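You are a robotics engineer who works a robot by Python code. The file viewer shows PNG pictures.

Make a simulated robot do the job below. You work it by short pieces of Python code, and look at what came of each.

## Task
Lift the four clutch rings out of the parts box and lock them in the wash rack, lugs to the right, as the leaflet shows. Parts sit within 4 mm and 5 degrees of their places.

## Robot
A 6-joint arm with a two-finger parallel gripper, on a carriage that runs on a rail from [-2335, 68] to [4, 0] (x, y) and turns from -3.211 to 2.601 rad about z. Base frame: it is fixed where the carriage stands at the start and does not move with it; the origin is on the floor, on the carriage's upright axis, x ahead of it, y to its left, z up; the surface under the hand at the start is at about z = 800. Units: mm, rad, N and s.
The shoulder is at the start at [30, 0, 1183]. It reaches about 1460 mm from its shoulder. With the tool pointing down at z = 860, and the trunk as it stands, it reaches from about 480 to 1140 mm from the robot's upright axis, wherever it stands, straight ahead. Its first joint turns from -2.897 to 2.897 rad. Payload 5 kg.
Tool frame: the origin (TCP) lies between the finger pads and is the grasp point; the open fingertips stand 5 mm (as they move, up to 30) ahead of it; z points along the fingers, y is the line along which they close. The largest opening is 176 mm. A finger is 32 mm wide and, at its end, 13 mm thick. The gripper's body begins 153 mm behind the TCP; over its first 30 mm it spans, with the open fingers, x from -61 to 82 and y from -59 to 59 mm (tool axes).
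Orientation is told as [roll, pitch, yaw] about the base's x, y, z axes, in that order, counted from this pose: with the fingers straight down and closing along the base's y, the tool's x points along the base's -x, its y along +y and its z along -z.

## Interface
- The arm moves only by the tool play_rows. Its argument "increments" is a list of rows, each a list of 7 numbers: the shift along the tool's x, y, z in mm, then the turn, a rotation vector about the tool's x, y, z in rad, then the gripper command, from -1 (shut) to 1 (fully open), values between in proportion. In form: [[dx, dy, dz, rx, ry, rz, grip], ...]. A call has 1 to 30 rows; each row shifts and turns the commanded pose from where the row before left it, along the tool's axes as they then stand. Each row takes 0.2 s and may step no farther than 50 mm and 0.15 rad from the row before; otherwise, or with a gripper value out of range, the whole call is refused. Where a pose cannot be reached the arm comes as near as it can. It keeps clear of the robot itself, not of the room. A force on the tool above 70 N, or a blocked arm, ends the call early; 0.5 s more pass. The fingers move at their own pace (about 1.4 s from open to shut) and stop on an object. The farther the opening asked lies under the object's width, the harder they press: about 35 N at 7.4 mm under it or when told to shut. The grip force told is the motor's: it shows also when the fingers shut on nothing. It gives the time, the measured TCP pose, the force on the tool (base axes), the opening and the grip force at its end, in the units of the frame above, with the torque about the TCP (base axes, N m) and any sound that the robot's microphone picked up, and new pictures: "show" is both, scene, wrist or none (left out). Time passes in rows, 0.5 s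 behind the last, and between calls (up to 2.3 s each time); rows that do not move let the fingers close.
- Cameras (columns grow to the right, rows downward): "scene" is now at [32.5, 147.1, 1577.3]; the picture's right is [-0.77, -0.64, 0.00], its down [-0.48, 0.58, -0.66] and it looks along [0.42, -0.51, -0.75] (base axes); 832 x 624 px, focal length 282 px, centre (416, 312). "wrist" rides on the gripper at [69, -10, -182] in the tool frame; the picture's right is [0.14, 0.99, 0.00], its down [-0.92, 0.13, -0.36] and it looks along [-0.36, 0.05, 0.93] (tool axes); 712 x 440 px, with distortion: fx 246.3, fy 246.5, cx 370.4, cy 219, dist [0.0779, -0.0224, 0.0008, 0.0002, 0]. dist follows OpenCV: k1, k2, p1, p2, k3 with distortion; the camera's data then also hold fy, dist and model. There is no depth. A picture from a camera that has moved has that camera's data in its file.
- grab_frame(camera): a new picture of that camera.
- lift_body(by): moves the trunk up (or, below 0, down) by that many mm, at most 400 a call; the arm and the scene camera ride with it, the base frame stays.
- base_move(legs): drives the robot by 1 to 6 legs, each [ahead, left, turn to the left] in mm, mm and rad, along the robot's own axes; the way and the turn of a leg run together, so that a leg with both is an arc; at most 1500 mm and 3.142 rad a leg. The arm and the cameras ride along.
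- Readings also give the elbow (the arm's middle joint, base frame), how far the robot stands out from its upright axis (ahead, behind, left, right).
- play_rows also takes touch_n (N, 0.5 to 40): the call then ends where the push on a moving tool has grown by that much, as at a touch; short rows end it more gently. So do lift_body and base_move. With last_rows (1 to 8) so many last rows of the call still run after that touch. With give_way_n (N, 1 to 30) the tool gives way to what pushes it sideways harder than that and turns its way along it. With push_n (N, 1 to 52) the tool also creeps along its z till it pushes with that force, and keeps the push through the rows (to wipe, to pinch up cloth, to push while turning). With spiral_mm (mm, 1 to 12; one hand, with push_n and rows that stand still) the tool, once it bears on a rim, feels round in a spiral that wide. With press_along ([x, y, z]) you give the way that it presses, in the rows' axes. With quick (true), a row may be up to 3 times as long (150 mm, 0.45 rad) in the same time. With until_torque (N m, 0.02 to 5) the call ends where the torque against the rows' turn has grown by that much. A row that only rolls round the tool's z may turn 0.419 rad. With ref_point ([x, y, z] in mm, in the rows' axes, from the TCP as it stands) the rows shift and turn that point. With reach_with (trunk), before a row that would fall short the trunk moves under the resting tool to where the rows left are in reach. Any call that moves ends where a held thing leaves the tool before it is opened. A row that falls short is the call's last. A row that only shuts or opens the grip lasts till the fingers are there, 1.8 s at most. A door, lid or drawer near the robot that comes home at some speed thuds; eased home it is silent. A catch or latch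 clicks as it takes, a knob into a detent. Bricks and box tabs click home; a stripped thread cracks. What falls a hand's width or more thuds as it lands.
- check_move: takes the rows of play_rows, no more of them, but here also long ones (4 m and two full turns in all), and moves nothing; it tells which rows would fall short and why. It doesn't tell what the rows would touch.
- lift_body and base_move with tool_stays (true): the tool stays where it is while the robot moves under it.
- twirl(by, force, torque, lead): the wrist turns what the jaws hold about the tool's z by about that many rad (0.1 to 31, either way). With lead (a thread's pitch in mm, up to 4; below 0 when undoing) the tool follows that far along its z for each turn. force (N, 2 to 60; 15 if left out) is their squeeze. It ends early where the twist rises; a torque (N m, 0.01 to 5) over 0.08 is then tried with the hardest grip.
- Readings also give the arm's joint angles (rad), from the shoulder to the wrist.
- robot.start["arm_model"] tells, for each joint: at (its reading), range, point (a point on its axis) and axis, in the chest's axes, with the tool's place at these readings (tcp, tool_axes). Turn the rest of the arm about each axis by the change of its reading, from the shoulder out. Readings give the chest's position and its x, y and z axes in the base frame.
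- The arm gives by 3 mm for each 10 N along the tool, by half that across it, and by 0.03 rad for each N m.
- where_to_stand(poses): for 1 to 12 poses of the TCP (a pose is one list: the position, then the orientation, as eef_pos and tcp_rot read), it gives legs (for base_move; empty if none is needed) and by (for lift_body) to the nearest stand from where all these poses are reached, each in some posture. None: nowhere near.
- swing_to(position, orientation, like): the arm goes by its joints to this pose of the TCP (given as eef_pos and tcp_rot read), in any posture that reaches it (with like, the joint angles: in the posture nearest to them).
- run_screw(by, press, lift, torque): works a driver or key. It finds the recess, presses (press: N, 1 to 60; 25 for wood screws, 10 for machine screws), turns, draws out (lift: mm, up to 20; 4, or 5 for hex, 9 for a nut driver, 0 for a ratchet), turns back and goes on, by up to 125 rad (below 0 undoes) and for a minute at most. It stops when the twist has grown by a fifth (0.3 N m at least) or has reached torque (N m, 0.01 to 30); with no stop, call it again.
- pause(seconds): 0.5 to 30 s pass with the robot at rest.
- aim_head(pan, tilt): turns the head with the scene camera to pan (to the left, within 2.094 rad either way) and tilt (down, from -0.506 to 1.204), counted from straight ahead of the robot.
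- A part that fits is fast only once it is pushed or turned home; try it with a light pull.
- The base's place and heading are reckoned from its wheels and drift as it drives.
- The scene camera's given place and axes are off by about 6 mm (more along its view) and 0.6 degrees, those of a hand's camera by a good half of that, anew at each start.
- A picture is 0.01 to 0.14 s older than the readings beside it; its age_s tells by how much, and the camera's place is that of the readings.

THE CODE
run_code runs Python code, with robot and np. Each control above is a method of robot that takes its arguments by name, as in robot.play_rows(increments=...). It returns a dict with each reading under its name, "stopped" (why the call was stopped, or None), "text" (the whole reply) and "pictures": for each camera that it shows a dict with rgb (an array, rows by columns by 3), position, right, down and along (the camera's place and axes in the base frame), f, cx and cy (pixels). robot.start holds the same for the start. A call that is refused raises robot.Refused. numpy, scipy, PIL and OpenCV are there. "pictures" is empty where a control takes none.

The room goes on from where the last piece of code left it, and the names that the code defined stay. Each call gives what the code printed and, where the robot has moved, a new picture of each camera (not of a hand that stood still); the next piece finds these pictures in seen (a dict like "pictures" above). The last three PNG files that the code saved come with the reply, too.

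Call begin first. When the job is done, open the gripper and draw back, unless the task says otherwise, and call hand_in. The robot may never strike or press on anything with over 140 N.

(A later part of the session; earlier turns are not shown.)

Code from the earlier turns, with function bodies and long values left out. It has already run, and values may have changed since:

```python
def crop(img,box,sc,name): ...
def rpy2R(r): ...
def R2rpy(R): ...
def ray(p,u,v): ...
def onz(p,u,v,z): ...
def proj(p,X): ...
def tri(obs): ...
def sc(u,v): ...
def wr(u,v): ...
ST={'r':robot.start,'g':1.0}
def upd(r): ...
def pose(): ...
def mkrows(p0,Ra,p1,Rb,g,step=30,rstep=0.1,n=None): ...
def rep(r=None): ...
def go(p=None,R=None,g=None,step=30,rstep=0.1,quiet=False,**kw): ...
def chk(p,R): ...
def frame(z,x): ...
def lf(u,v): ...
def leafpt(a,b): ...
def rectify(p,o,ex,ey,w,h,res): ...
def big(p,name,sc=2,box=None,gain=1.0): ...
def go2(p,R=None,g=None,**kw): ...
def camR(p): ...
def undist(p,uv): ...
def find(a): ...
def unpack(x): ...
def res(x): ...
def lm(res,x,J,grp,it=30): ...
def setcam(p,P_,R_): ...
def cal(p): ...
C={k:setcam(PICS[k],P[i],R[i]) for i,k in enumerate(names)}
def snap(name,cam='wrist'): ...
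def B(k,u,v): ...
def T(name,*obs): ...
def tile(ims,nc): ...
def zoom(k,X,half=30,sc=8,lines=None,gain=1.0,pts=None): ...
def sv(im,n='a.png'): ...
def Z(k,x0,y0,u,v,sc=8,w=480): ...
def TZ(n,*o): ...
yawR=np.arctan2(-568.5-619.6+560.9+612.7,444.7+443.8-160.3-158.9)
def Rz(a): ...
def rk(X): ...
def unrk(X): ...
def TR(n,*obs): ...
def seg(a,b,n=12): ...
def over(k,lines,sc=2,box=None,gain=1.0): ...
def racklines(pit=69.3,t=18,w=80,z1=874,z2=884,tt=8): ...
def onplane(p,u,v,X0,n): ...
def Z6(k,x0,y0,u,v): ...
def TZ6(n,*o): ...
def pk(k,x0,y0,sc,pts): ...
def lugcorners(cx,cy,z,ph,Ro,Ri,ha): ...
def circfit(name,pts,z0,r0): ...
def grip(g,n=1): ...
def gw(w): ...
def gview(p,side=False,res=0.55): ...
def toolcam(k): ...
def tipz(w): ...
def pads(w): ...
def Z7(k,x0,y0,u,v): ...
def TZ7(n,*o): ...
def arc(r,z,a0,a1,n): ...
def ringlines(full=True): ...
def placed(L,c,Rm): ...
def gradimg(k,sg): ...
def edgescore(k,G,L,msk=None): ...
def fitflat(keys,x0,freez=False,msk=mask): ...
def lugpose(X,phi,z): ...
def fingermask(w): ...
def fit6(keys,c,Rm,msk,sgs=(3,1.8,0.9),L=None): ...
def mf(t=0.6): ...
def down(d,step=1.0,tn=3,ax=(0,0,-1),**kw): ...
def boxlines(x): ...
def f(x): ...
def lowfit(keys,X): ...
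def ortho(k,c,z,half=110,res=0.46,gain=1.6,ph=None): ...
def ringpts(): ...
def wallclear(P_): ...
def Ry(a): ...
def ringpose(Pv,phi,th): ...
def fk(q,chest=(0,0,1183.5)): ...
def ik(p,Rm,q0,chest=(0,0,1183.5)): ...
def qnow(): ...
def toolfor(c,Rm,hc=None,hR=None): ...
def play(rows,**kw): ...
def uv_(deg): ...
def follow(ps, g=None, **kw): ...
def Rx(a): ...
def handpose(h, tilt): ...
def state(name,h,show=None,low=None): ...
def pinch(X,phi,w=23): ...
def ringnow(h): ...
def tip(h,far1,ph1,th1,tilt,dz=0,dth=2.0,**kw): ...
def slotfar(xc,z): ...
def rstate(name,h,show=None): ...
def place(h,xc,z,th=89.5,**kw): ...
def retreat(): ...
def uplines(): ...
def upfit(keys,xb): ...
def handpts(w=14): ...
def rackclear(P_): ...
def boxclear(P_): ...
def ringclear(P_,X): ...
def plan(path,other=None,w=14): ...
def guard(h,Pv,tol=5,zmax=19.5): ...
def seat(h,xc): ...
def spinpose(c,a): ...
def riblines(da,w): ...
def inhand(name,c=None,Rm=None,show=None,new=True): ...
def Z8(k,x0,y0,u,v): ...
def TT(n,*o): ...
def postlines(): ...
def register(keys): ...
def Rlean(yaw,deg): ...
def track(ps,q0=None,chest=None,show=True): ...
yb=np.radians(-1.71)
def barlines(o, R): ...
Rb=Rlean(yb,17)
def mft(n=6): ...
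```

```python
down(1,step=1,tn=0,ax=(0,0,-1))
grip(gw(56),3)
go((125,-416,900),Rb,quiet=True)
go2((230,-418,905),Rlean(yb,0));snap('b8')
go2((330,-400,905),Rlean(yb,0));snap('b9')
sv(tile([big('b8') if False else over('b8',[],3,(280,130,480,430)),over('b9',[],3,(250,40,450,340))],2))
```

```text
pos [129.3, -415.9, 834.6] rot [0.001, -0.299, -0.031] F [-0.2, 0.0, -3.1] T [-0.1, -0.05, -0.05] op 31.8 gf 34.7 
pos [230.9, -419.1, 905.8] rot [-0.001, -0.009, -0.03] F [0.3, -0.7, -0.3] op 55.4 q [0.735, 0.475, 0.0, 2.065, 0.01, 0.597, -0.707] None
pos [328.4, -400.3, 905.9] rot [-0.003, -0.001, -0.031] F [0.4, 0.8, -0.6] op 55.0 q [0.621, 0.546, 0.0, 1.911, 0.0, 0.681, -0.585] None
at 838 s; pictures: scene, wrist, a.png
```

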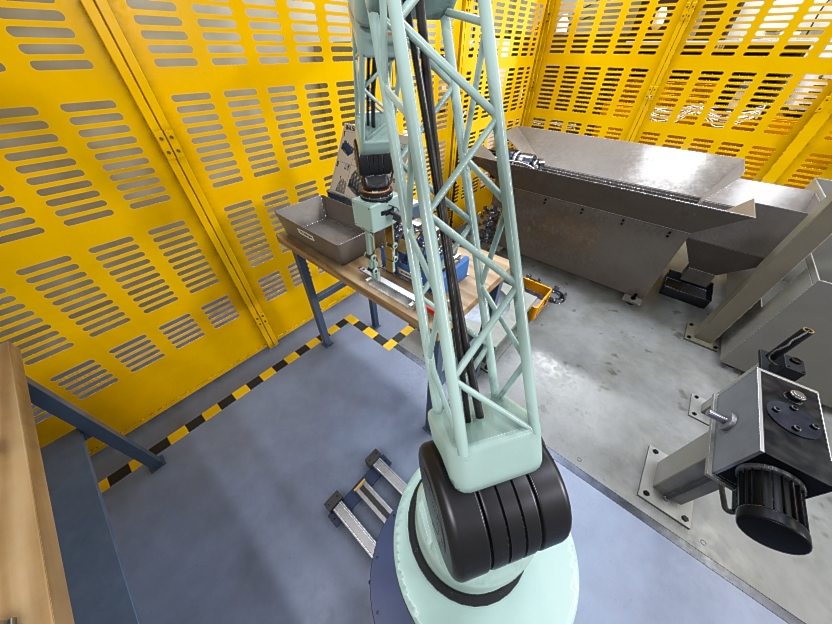

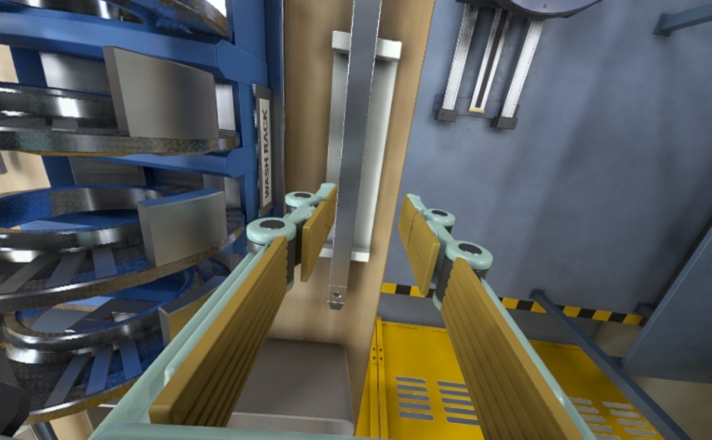

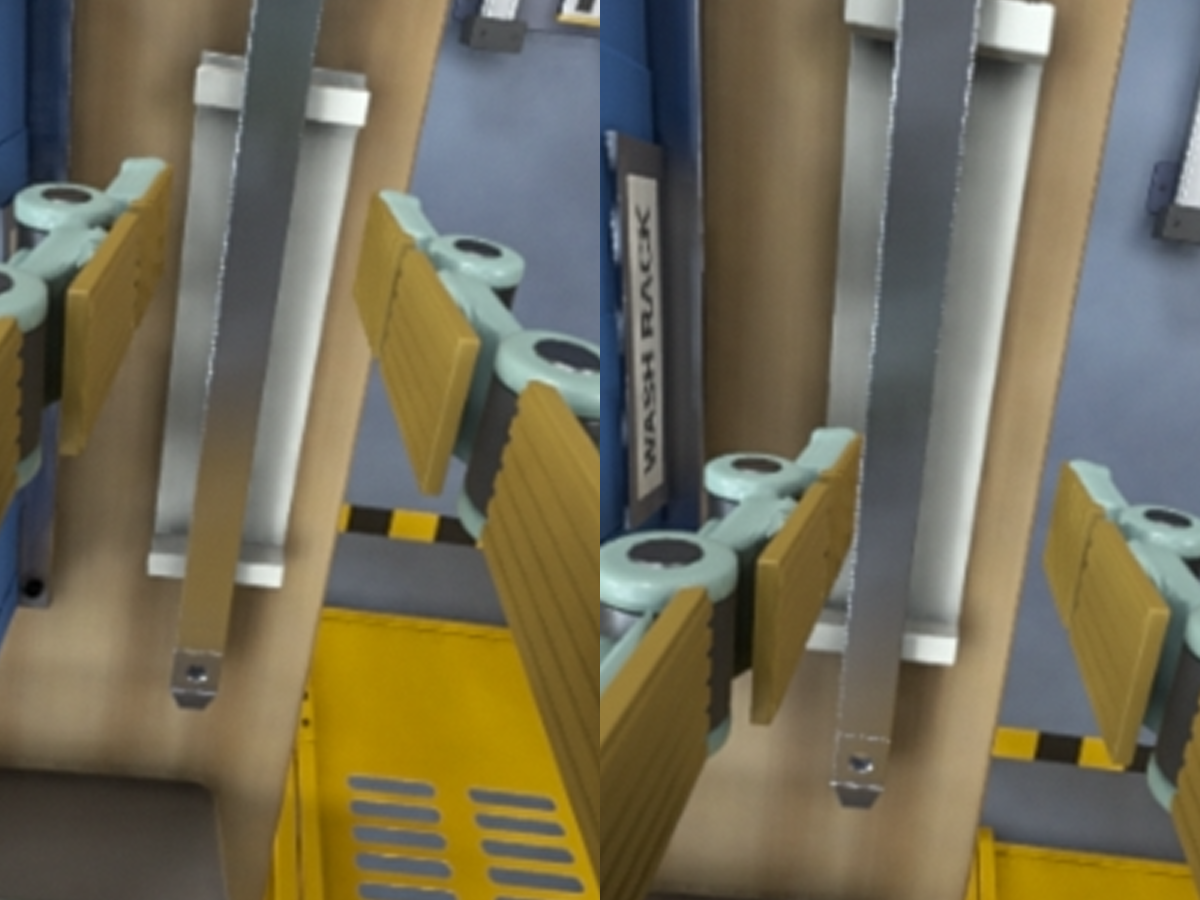

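```python
p8=lambda u,v:(C['b8'],280+u/3,130+v/3)
p9=lambda u,v:(C['b9'],250+(u-600)/3,40+v/3)
for a,b in [((370,92),(1054,5)),((366,127),(1050,52)),((195,104),(846,22)),((283,567),(956,637)),((282,588),(954,665)),((196,673),(860,763)),((194,708),(856,807))]:
    print(tri([p8(*a),p9(*b)]))
for u,v in [(198,67),(370,92),(366,127),(195,104),(148,553),(283,567),(282,588),(148,574)]: print(onz(*p8(u,v),821.5).round(1))
for u,v in [(247,60),(314,70),(222,270),(278,275),(186,560),(237,565),(176,650),(222,654),(196,673)]: print('blade',onz(*p8(u,v),826.5).round(1))
```

```text
(array([ 196.843, -387.046,  816.261]), [array([ 0.2, -0. ]), array([-0.2,  0. ])])
(array([ 208.526, -386.728,  818.517]), [array([ 0.3, -0. ]), array([-0.4,  0. ])])
(array([ 207.333, -447.064,  816.186]), [array([ 0.3, -0. ]), array([-0.4,  0. ])])
(array([ 405.719, -393.862,  819.63 ]), [array([ 0.2, -0. ]), array([-0.2,  0. ])])
(array([ 419.797, -392.956,  817.321]), [array([-0.,  0.]), array([ 0., -0.])])
(array([ 466.199, -427.594,  824.042]), [array([ 0.1, -0. ]), array([-0.1,  0. ])])
(array([ 489.514, -427.429,  823.003]), [array([-0.3,  0.1]), array([ 0.3, -0.1])])
[ 194.2 -446.8  821.5]
[ 196.2 -388.   821.5]
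[ 208.  -387.5  821.5]
[ 206.5 -447.   821.5]
[ 402.2 -453.7  821.5]
[ 404.  -394.3  821.5]
[ 415.7 -393.5  821.5]
[ 413.7 -453.1  821.5]
blade [ 189.6 -430.6  826.5]
blade [ 190.4 -408.3  826.5]
blade [ 264.6 -432.7  826.5]
blade [ 264.4 -412.   826.5]
blade [ 399.8 -436.8  826.5]
blade [ 400.3 -414.8  826.5]
blade [ 450.5 -437.7  826.5]
blade [ 450.9 -416.9  826.5]
blade [ 463.3 -427.7  826.5]
at 838 s; pictures: none, as the robot has not moved
```

```python
Rb=Rlean(yb,10)
go2((218,-420.4,880),Rb,g=gw(44))
r=go((225.3,-420.8,838.5),Rb,step=3,touch_n=4)
go((225.3,-420.8,838.5),Rb,quiet=True)
snap('b10');mft(2)
grip(gw(26),2);grip(-1,3);mft(3);snap('b11')
down(6,step=1,tn=0,ax=(0,0,1));mft(6);snap('b12')
sv(tile([over(k,[],3,(300,100,430,440)) for k in ('b10','b11','b12')],3))
```

```text
pos [218.4, -420.3, 880.0] rot [0.004, -0.164, -0.032] F [1.1, 0.1, 0.2] op 44.3 q [0.81, 0.468, 0.0, 2.182, 0.312, 0.393, -1.052] None
t 843.4 pos [224.1, -419.6, 837.0] rot [-0.002, -0.17, -0.024] F [0.5, 1.3, 0.4] T [-0.04, 0.04, -0.02] op 44.3 gf 0.1 q [0.801, 0.532, 0.0, 2.199, 0.391, 0.309, -1.136] stop None
   > joints allow a turn about the tool's z of: [4.189, -1.745]
F [ 0.16  0.08 -0.1 ] T [-0.005 -0.02  -0.015] +- [0.011 0.007 0.011] pos [223.7, -421.9, 840.8] [0.005, -0.175, -0.033] gf 0.1
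F [0.06 0.17 1.21] T [-0.03  -0.077  0.037] +- [0.054 0.194 0.035] pos [223.5, -422.0, 840.6] [0.004, -0.172, -0.032] gf 34.9
pos [225.0, -421.6, 845.9] rot [0.003, -0.172, -0.034] F [0.1, -0.9, -4.4] T [-0.03, 0.08, 0.01] op 21.9 gf 34.4 
F [ 0.09 -0.04 -4.62] T [-0.008  0.098  0.002] +- [0.008 0.007 0.008] pos [225.1, -421.6, 846.3] [0.003, -0.172, -0.035] gf 34.7
at 853 s; pictures: scene, wrist, a.png
```

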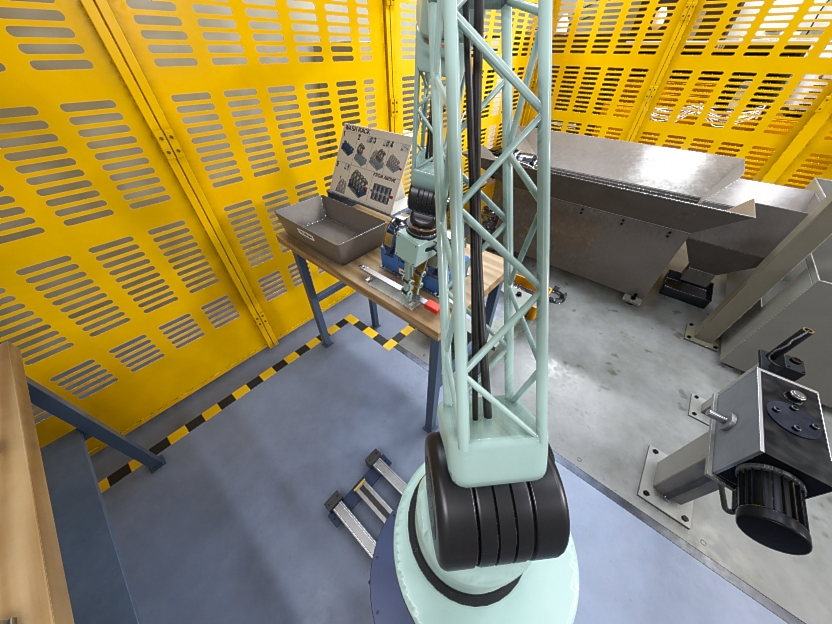

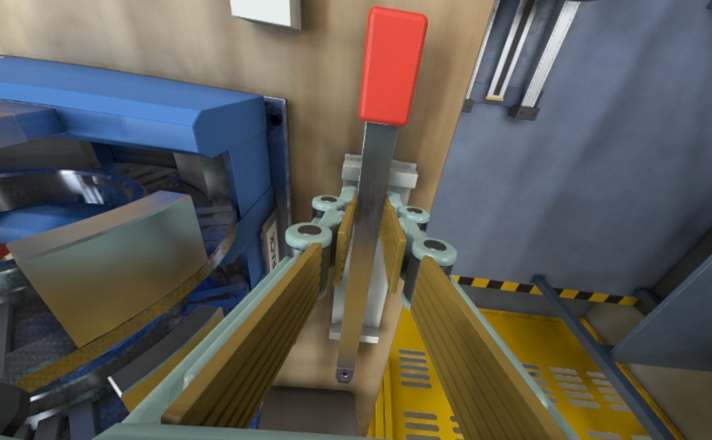

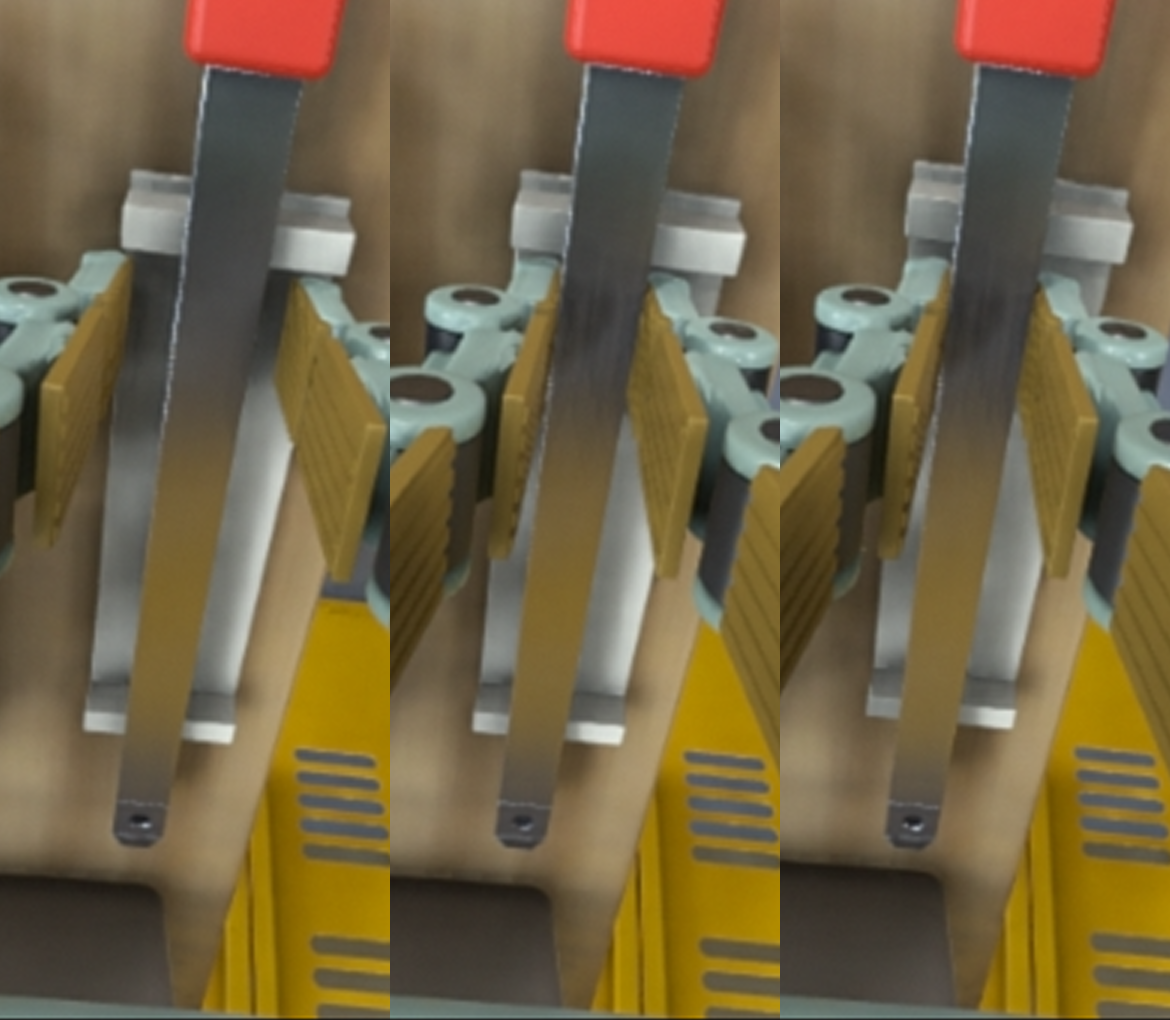

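```python
def rot_y(deg,n=3,ref=None):
    p0,Ra=pose();ax=Ra.T@(Rz(yb)@[0,1,0])
    rv=ax*np.radians(deg)/n
    return play([[0,0,0,*map(float,rv),ST['g']]]*n)
for d in (2,1,1,1):
    rot_y(d);print(d,ST['r']['wrist_force'],ST['r']['ft_torque']);mft(3)
snap('b13')
sv(tile([over(k,[],3,(300,100,430,440)) for k in ('b12','b13')],3))
```

```text
2 [0.3, -0.3, -4.8] [0.02, 0.1, -0.03]
F [ 0.07 -0.17 -4.77] T [-0.003  0.1   -0.003] +- [0.007 0.012 0.01 ] pos [225.8, -422.7, 847.6] [0.002, -0.142, -0.034] gf 34.7
1 [-1.1, 0.1, -2.7] [0.08, -0.3, 0.11]
F [ 0.    0.25 -4.17] T [-0.01   0.14   0.017] +- [0.014 0.005 0.003] pos [226.0, -422.8, 847.4] [0.002, -0.127, -0.029] gf 34.5
1 [0.7, 1.0, -3.0] [0.01, -0.06, 0.05]
F [ 0.01  0.25 -3.6 ] T [ 0.    -0.177  0.057] +- [0.012 0.117 0.024] pos [227.0, -422.4, 844.8] [-0.004, -0.11, -0.03] gf 34.1
1 [0.2, 0.0, -3.5] [0.05, -0.12, 0.05]
F [ 0.06  0.13 -3.33] T [ 0.017 -0.1    0.027] +- [0.01  0.094 0.031] pos [225.2, -422.7, 846.5] [-0.002, -0.092, -0.029] gf 34.6
at 863 s; pictures: scene, wrist, a.png
```

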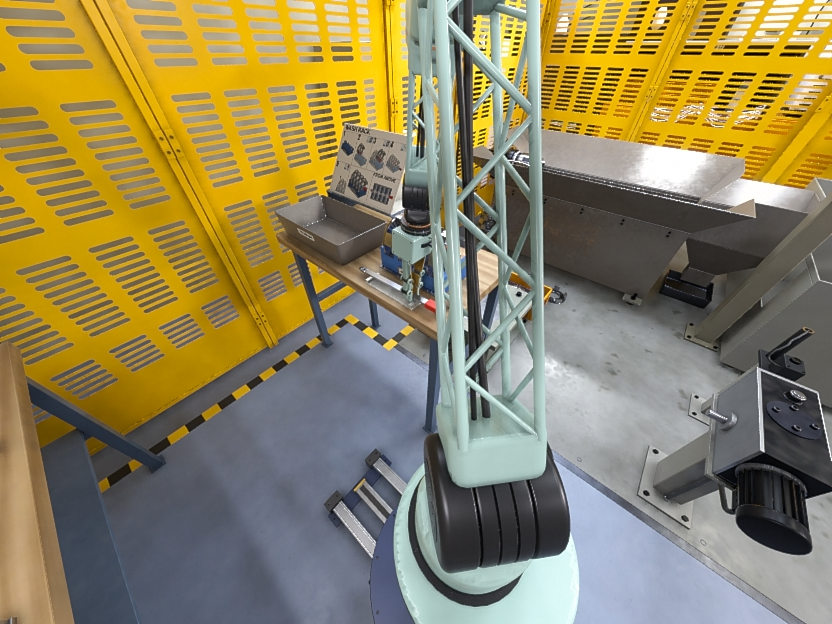

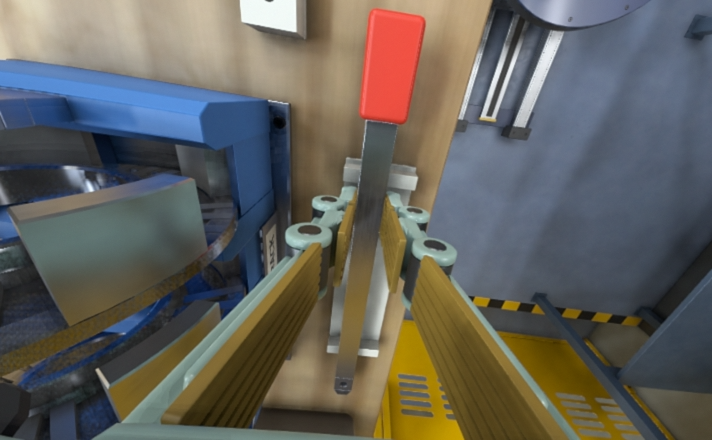

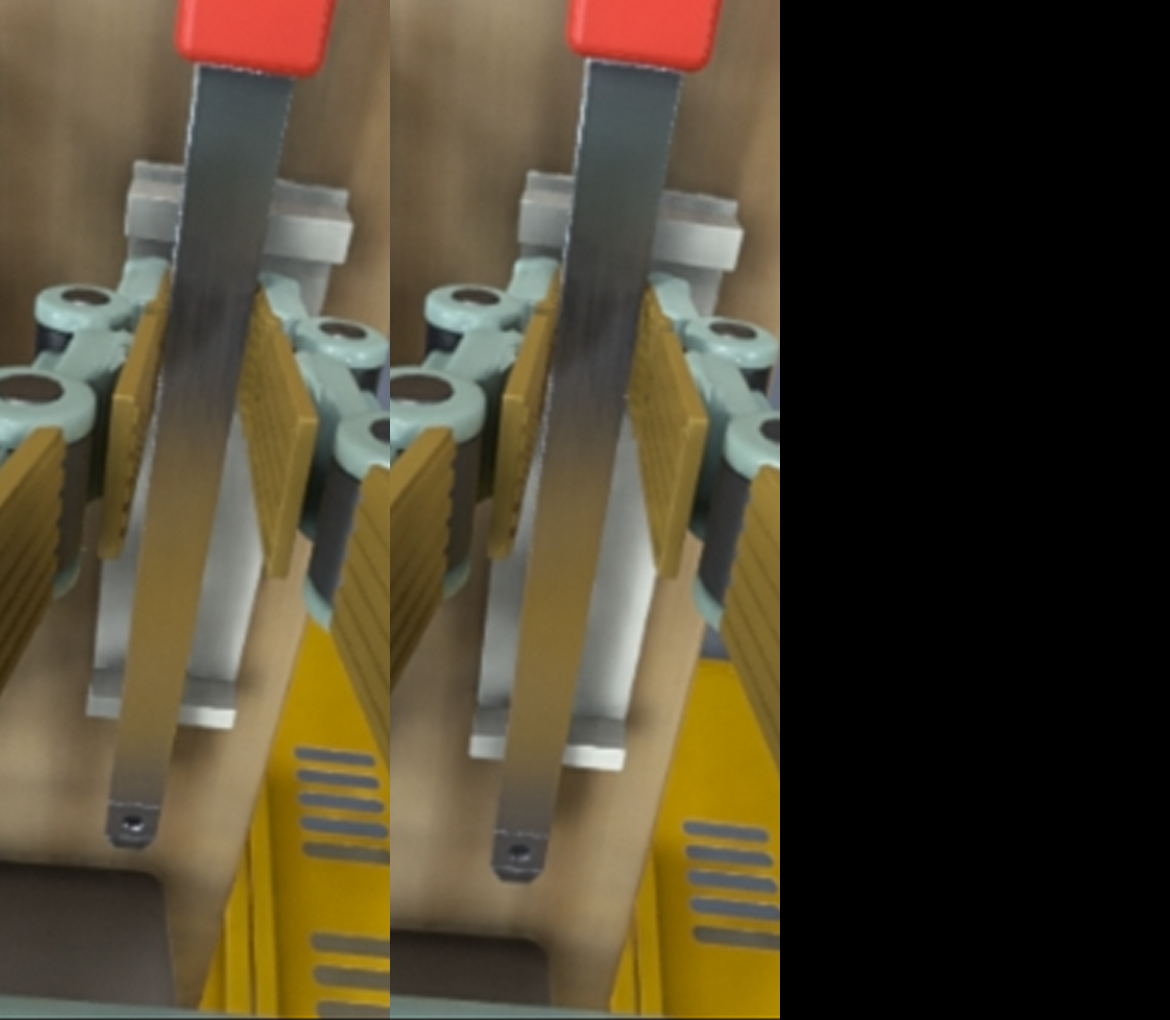

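```python
rot_y(-2);mft(1)
p0,Ra=pose()
exb=Rz(yb)@[1,0,0]
go(p0+exb*22,Ra,step=8,quiet=True)
r=down(10,step=1,tn=2.5);mft(1)
r=down(1,step=1,tn=0);mft(1)
grip(gw(40),3)
go2((226.5,-421.3,839),Rlean(yb,10))
snap('b14')
sv(over('b14',[],2))
```

```text
F [-0.61  0.24 -4.66] T [ 0.    0.09 -0.01] +- [0. 0. 0.] pos [225.3, -422.6, 845.0] [0.002, -0.12, -0.03] gf 34.9
pos [246.1, -423.5, 840.6] rot [0.002, -0.124, -0.03] F [-0.4, 0.5, -2.3] T [-0.01, 0.2, -0.04] op 21.9 gf 34.7 stopped in row 6: the force on
F [-0.15  0.03 -4.02] T [0.02 0.1  0.02] +- [0. 0. 0.] pos [247.6, -422.9, 840.8] [0.002, -0.127, -0.03] gf 34.9
pos [246.5, -424.1, 840.5] rot [0.001, -0.12, -0.03] F [0.7, -1.0, 0.9] T [-0.01, 0.37, -0.03] op 21.9 gf 34.3 
F [-0.41  0.28 -0.33] T [ 0.03  0.28 -0.02] +- [0. 0. 0.] pos [246.5, -424.0, 840.5] [0.001, -0.121, -0.03] gf 34.0
pos [225.3, -419.4, 837.9] rot [0.0, -0.174, -0.032] F [0.3, 0.1, 0.2] op 40.2 q [0.799, 0.534, 0.0, 2.197, 0.403, 0.309, -1.14] None
at 872 s; pictures: scene, wrist, a.png
```

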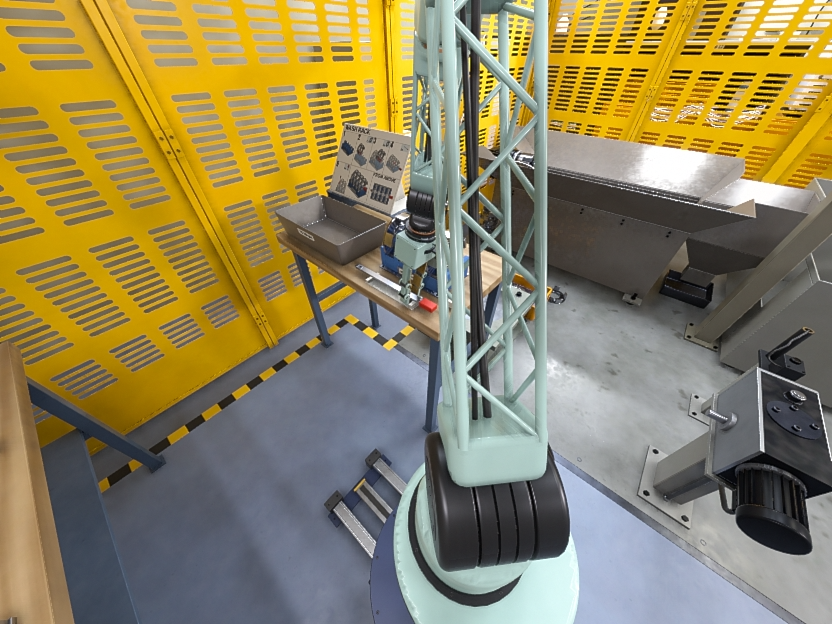

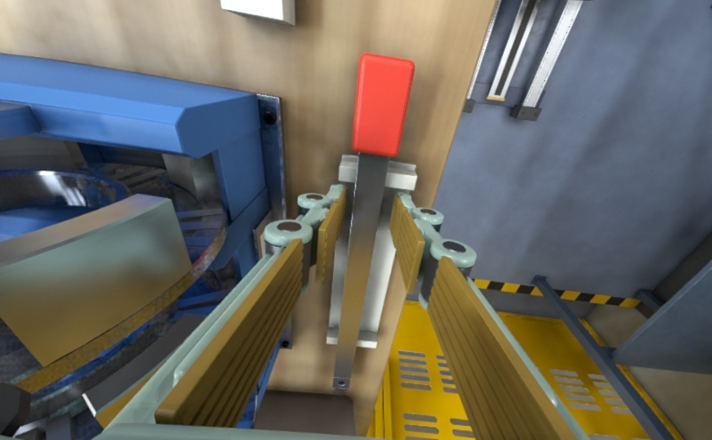

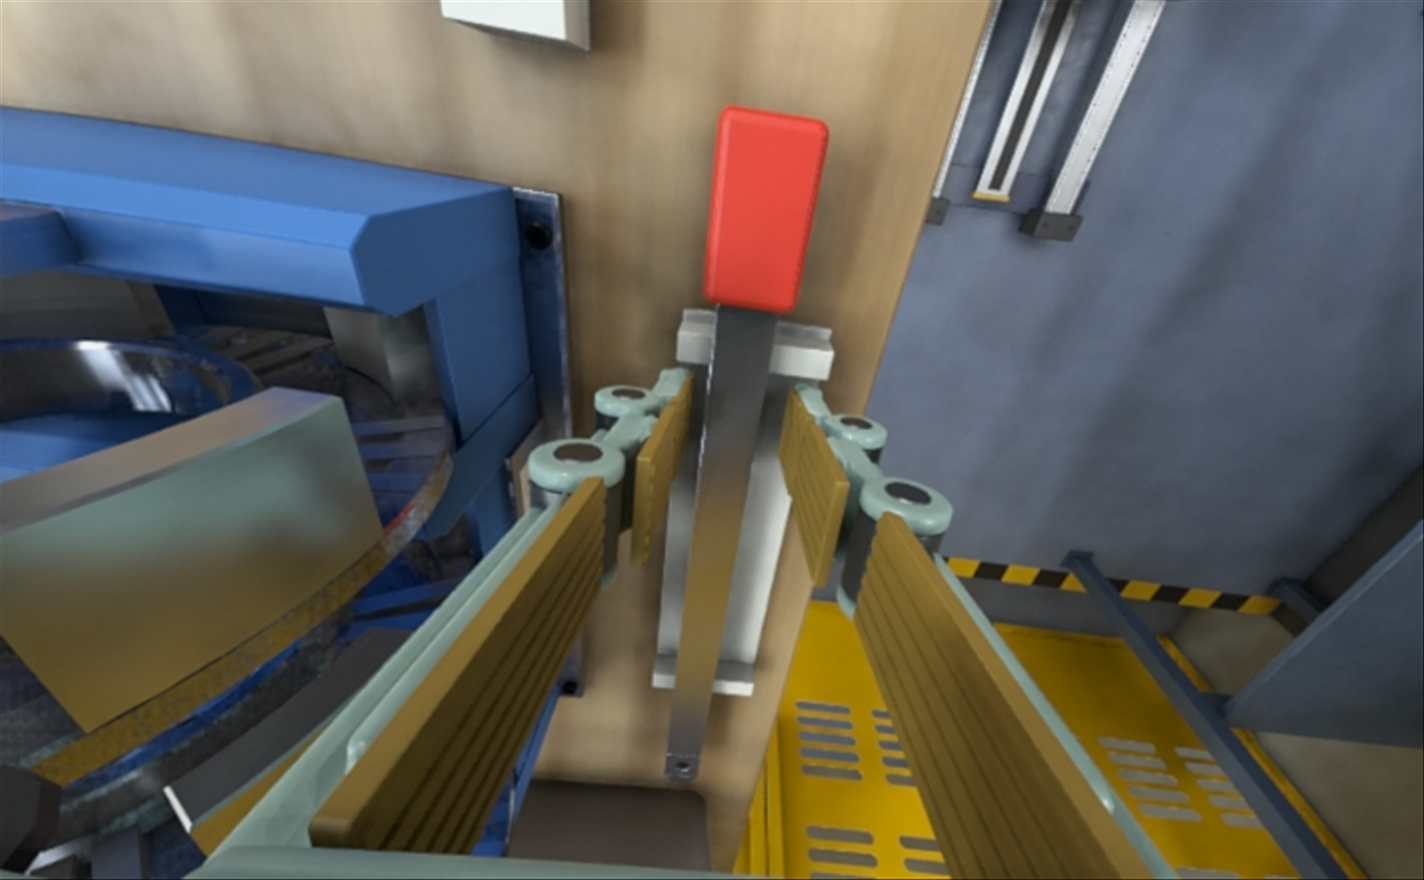

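```python
k='b14'
for u,v in [(712,400),(766,400),(680,690),(715,690),(683,765)]: print(onz(C[k],u/2,v/2,825).round(1))
go((225.5,-422.3,838),Rlean(yb,10),quiet=True)
grip(gw(26),2);grip(-1,2);mft(1);snap('b15')
down(8,step=1,tn=0,ax=(0,0,1));snap('b16');mft(6);snap('b17')
sv(tile([over(k,[],4,(310,320,400,420)) for k in ('b15','b16','b17')],3))
```

```text
[ 218.6 -432.3  825. ]
[ 216.2 -411.3  825. ]
[ 407.2 -436.5  825. ]
[ 404.6 -416.5  825. ]
[ 485.7 -430.9  825. ]
F [-0.03  0.55  0.98] T [ 0.01 -0.15  0.04] +- [0. 0. 0.] pos [226.9, -421.3, 837.8] [0.001, -0.166, -0.022] gf 34.2
pos [227.7, -420.5, 846.2] rot [0.002, -0.173, -0.024] F [-0.9, 0.2, -4.6] T [-0.03, 0.17, -0.01] op 21.7 gf 34.8 
F [ 0.05  0.04 -4.64] T [-0.002  0.193 -0.003] +- [0.013 0.008 0.01 ] pos [227.7, -420.7, 846.1] [0.002, -0.172, -0.024] gf 34.7
at 880 s; pictures: scene, wrist, a.png
```

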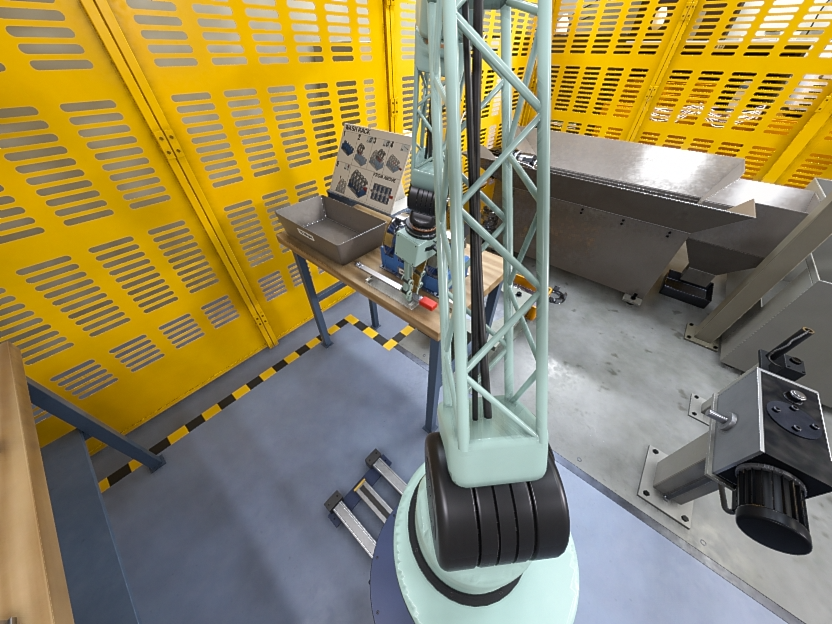

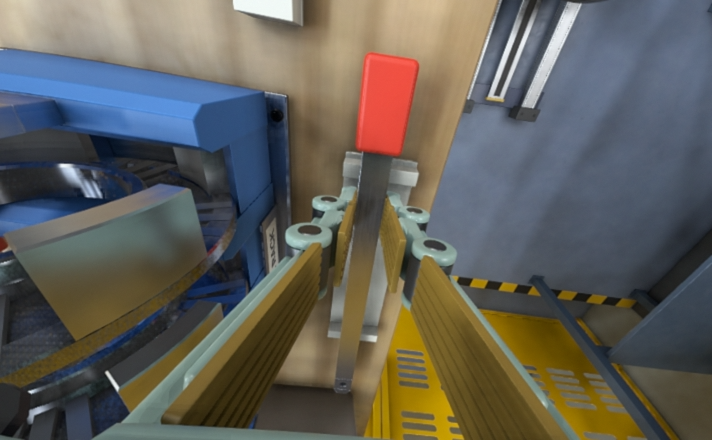

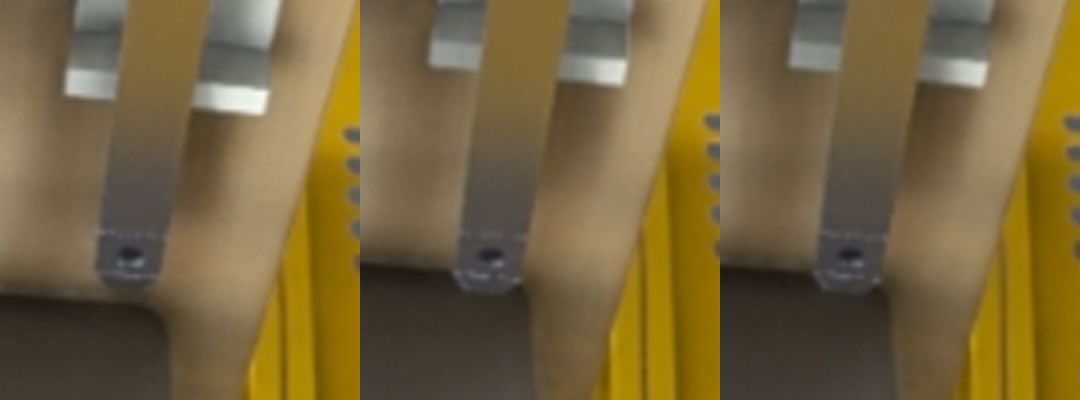

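```python
grip(gw(17.0),3);mft(3);snap('b18')
sv(tile([over(k,[],4,(310,320,400,420)) for k in ('b17','b18')],3))
```

```text
F [-0.31 -0.04 -4.71] T [-0.03  0.19  0.  ] +- [0.005 0.009 0.   ] pos [226.9, -422.1, 846.3] [0.008, -0.174, -0.024] gf 18.8
at 883 s; pictures: scene, wrist, a.png
```

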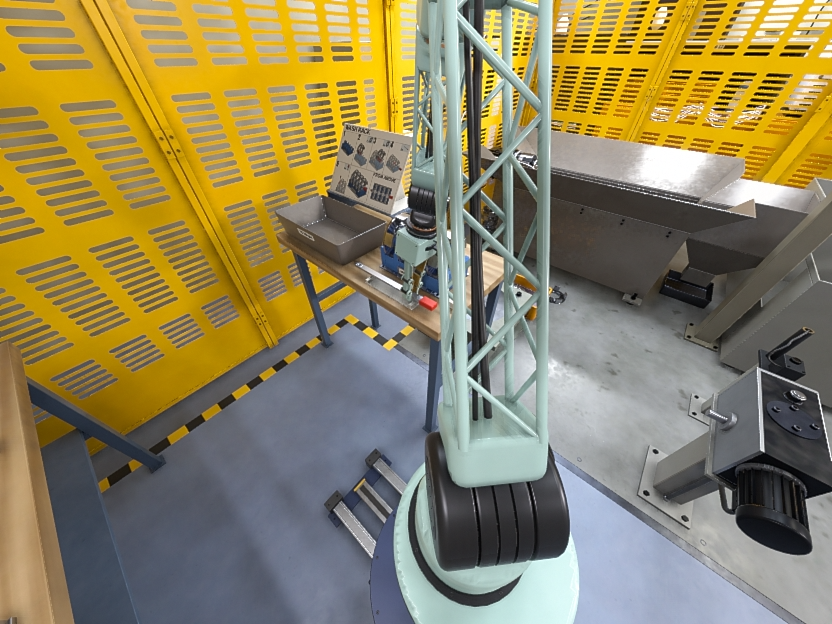

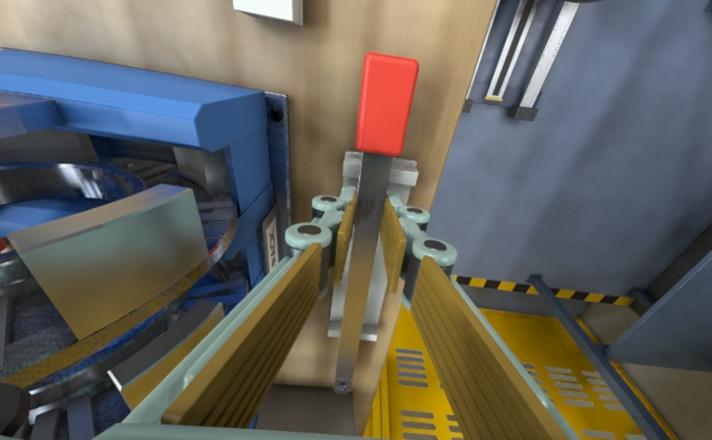

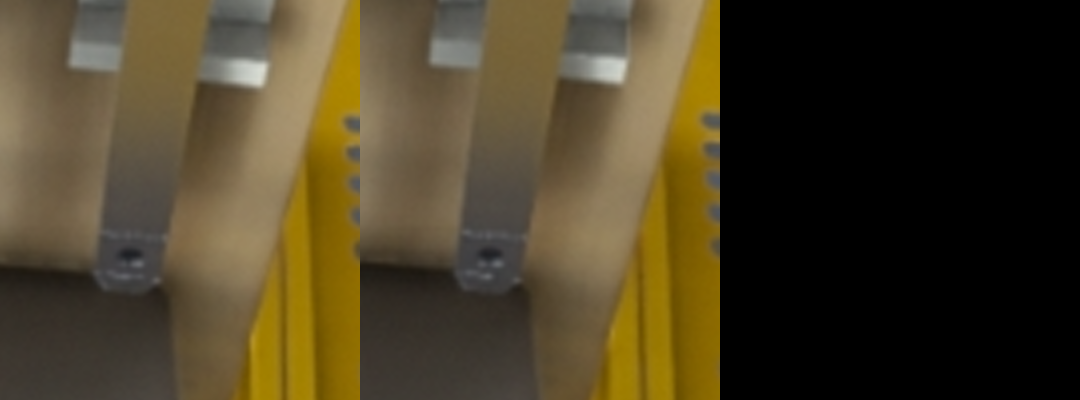

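```python
grip(-1,1)
r=down(10,step=1,tn=3);mft(1)
if ST['r']['mean force'][2]<-2.5: down(1,step=1,tn=0);mft(1)
grip(gw(40),3)
Rb=Rlean(yb,10)
go2((262,-422.8,838.5),Rb)
grip(gw(26),2);grip(-1,2)
down(6,step=2,tn=0,ax=(0,0,1))
p0,Ra=pose();go(p0-exb*31,Rb,step=8,quiet=True);mft(1)
r=down(9,step=1,tn=3);mft(1)
if ST['r']['mean force'][2]<-2.5: down(1,step=1,tn=0);mft(1)
grip(gw(42),3)
go(pose()[0]+[0,0,30],Rb,quiet=True)
Rb=Rlean(yb,8)
go2((165,-419.5,868),Rb);snap('b19')
sv(over('b19',[],3,(280,60,480,440)))
```

```text
pos [226.6, -421.6, 837.8] rot [0.001, -0.173, -0.024] F [0.5, 0.1, -2.9] T [0.04, 0.29, 0.0] op 21.7 gf 34.1 stopped in row 10: the force o
F [ 0.1  -0.21 -2.33] T [ 0.04  0.32 -0.03] +- [0. 0. 0.] pos [226.5, -421.6, 837.7] [0.001, -0.172, -0.023] gf 33.5
pos [262.1, -423.9, 839.3] rot [0.0, -0.178, -0.031] F [-0.1, -0.3, -0.1] op 40.2 q [0.764, 0.555, 0.0, 2.138, 0.365, 0.335, -1.065] None
pos [261.8, -423.9, 842.4] rot [0.001, -0.176, -0.03] F [-0.6, 0.0, -3.6] T [-0.02, 0.01, 0.0] op 21.9 gf 34.2 
F [ 0.04  0.16 -4.68] T [0.01 0.04 0.02] +- [0. 0. 0.] pos [231.2, -423.7, 845.7] [0.0, -0.177, -0.032] gf 34.7
pos [231.6, -423.4, 838.9] rot [0.002, -0.177, -0.032] F [-1.3, -0.4, -2.4] T [-0.01, 0.13, 0.01] op 21.9 gf 34.9 stopped in row 8: the force on
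F [ 0.02  0.38 -2.9 ] T [0.02 0.07 0.02] +- [0. 0. 0.] pos [229.3, -422.2, 838.3] [0.0, -0.177, -0.032] gf 34.8
pos [229.3, -422.2, 838.3] rot [0.0, -0.175, -0.032] F [2.0, 0.4, 0.2] T [0.02, 0.09, -0.01] op 21.9 gf 34.7 
F [-0.04 -0.17  0.3 ] T [-0.1   0.37  0.  ] +- [0. 0. 0.] pos [229.3, -422.2, 838.2] [0.002, -0.177, -0.032] gf 34.6
pos [165.1, -417.7, 868.8] rot [-0.002, -0.132, -0.029] F [0.0, 0.3, -0.8] op 42.1 q [0.859, 0.456, 0.0, 2.255, 0.278, 0.353, -1.079] None
at 901 s; pictures: scene, wrist, a.png
```

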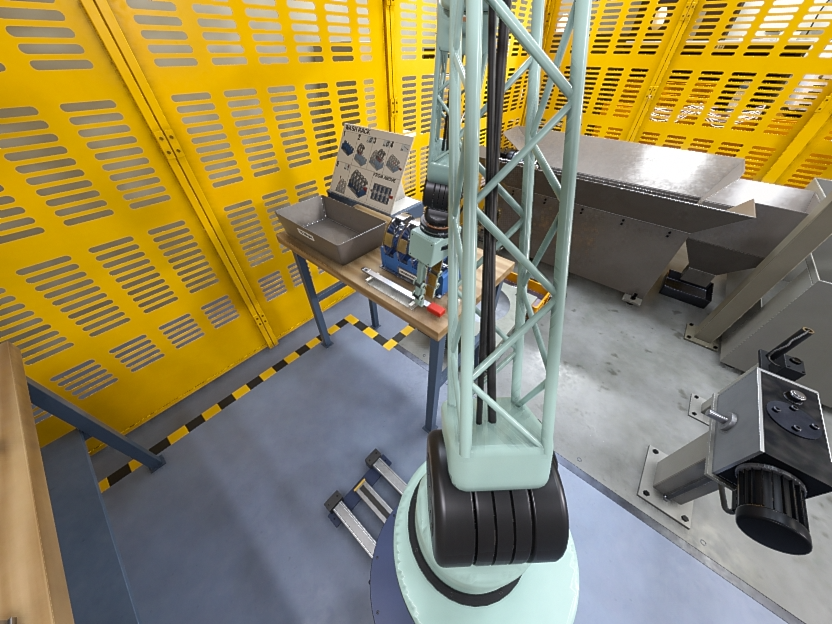

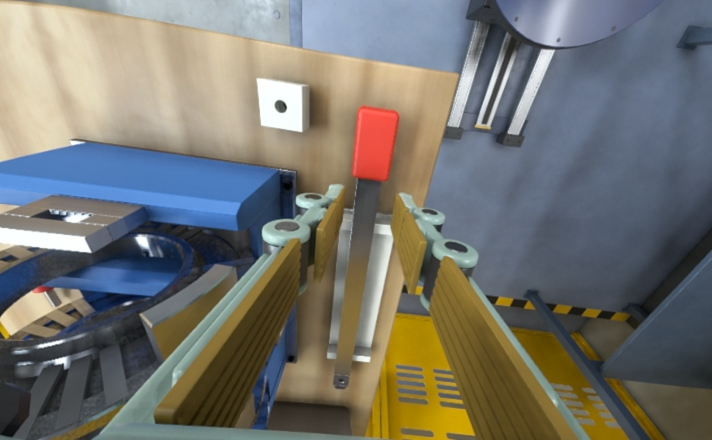

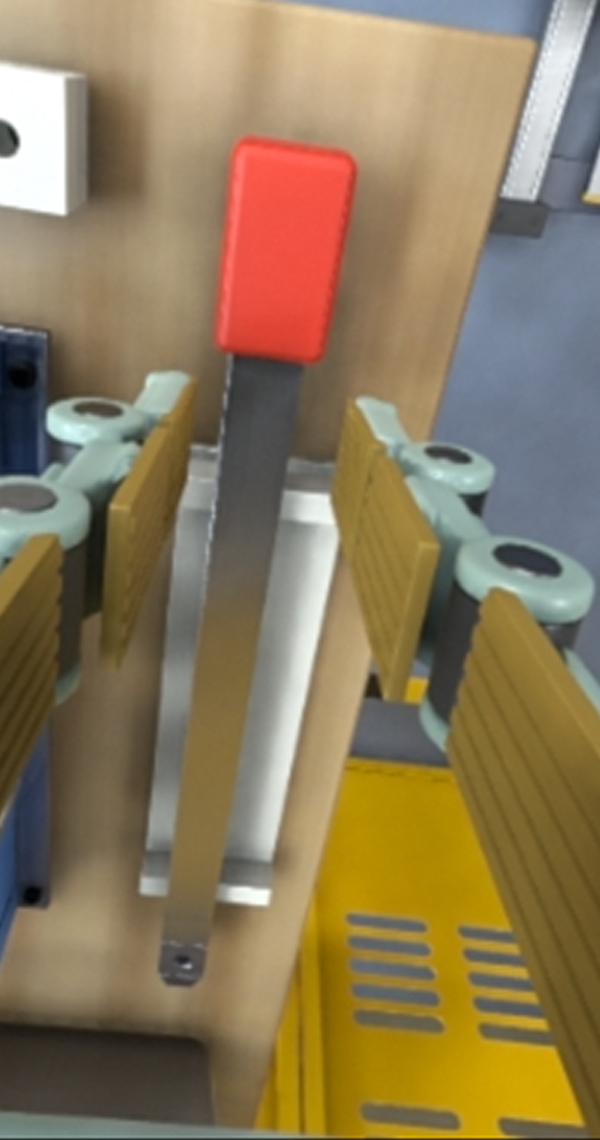

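```python
k='b19';pp=lambda u,v,z:onz(C[k],280+u/3,60+v/3,z).round(1)
print('face',pp(224,352,832),pp(318,363,832),'rear',pp(242,139,832),pp(348,152,832))
print('blade',pp(228,400,825),pp(300,400,825),pp(170,900,825),pp(216,900,825),'hole',pp(185,961,825),'tip',pp(181,983,823.5))
print('rest',pp(290,490,819.5),pp(285,520,819.5))
grip(gw(90),2)
go((120,-440,1000),Rlean(yb,20),quiet=True)
track([((20,-585,975),Rlean(yb,40)),((40,-586,935),Rlean(yb,58))])
go((20,-585,1000),Rlean(yb,35),quiet=True)
go2((60,-586,965),Rlean(yawR,40));snap('s1')
go2((60,-586,935),Rlean(yawR,58));snap('s2')
```

```text
face [ 147.5 -433.5  832. ] [ 147.8 -406.7  832. ] rear [  93.2 -433.   832. ] [  93.3 -406.8  832. ]
blade [ 165.  -431.5  825. ] [ 162.5 -409.9  825. ] [ 411.1 -438.5  825. ] [ 408.7 -417.8  825. ] hole [ 456.3 -429.2  825. ] tip [ 477.3 -430.2  823.5]
rest [ 197.  -408.8  819.5] [ 208.8 -409.2  819.5]
[  20 -585  975] [ 0.   -0.7  -0.03] [ 1.48  0.44  2.18  1.11  0.79 -2.37] err 0.0
[  40 -586  935] [ 0.   -1.01 -0.03] [ 1.56  0.61  2.24  1.44  1.03 -2.81] err 0.0
pos [60.9, -584.4, 963.1] rot [-0.004, -0.699, -0.019] F [-0.4, 0.6, 0.0] op 90.0 q [1.414, 0.456, 0.0, 2.173, 1.168, 0.757, -2.37] None
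pos [59.7, -584.1, 932.2] rot [0.003, -1.016, -0.03] F [-0.7, -0.4, 0.6] op 90.0 q [1.531, 0.614, 0.0, 2.243, 1.464, 1.021, -2.805] None
at 909 s; pictures: scene, wrist
```

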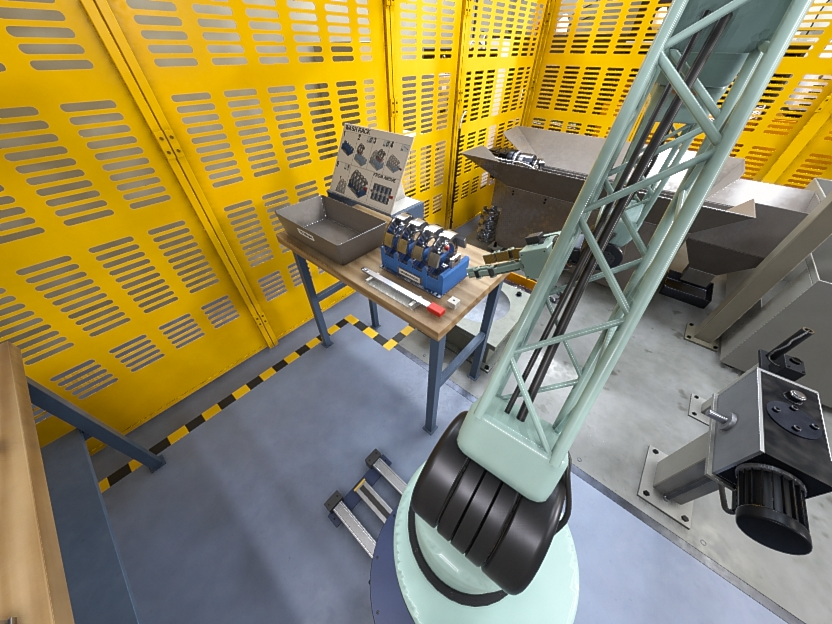

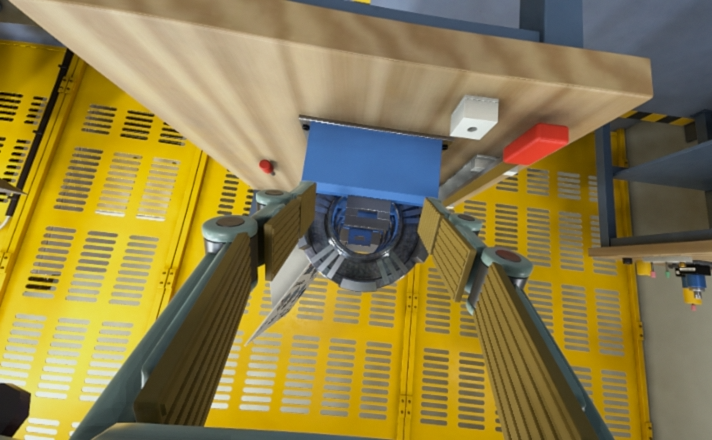

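```python
go2((112,-586,935),Rlean(yawR,58));snap('s3')
go2((112,-586,955),Rlean(yawR,30));snap('s4')
PL=postlines()
ims=[]
for k in ('s2','s3','s4'):
    ims.append(zoom(k,rk([-142.5,0,910]),30,8,None,gain=1.5))
for k in ('s2','s3','s4'):
    ims.append(zoom(k,rk([-142.5,0,910]),30,8,PL,gain=1.5))
sv(tile(ims,3))
```

```text
pos [111.7, -585.3, 935.2] rot [-0.001, -1.016, -0.026] F [-0.7, 1.0, -0.6] op 90.0 q [1.442, 0.616, 0.0, 2.234, 1.55, 0.995, -2.798] None
pos [111.5, -587.6, 953.8] rot [0.0, -0.525, -0.025] F [0.3, 0.5, 0.7] op 90.0 q [1.258, 0.45, 0.0, 2.103, 0.944, 0.62, -2.023] None
at 912 s; pictures: scene, wrist, a.png
```

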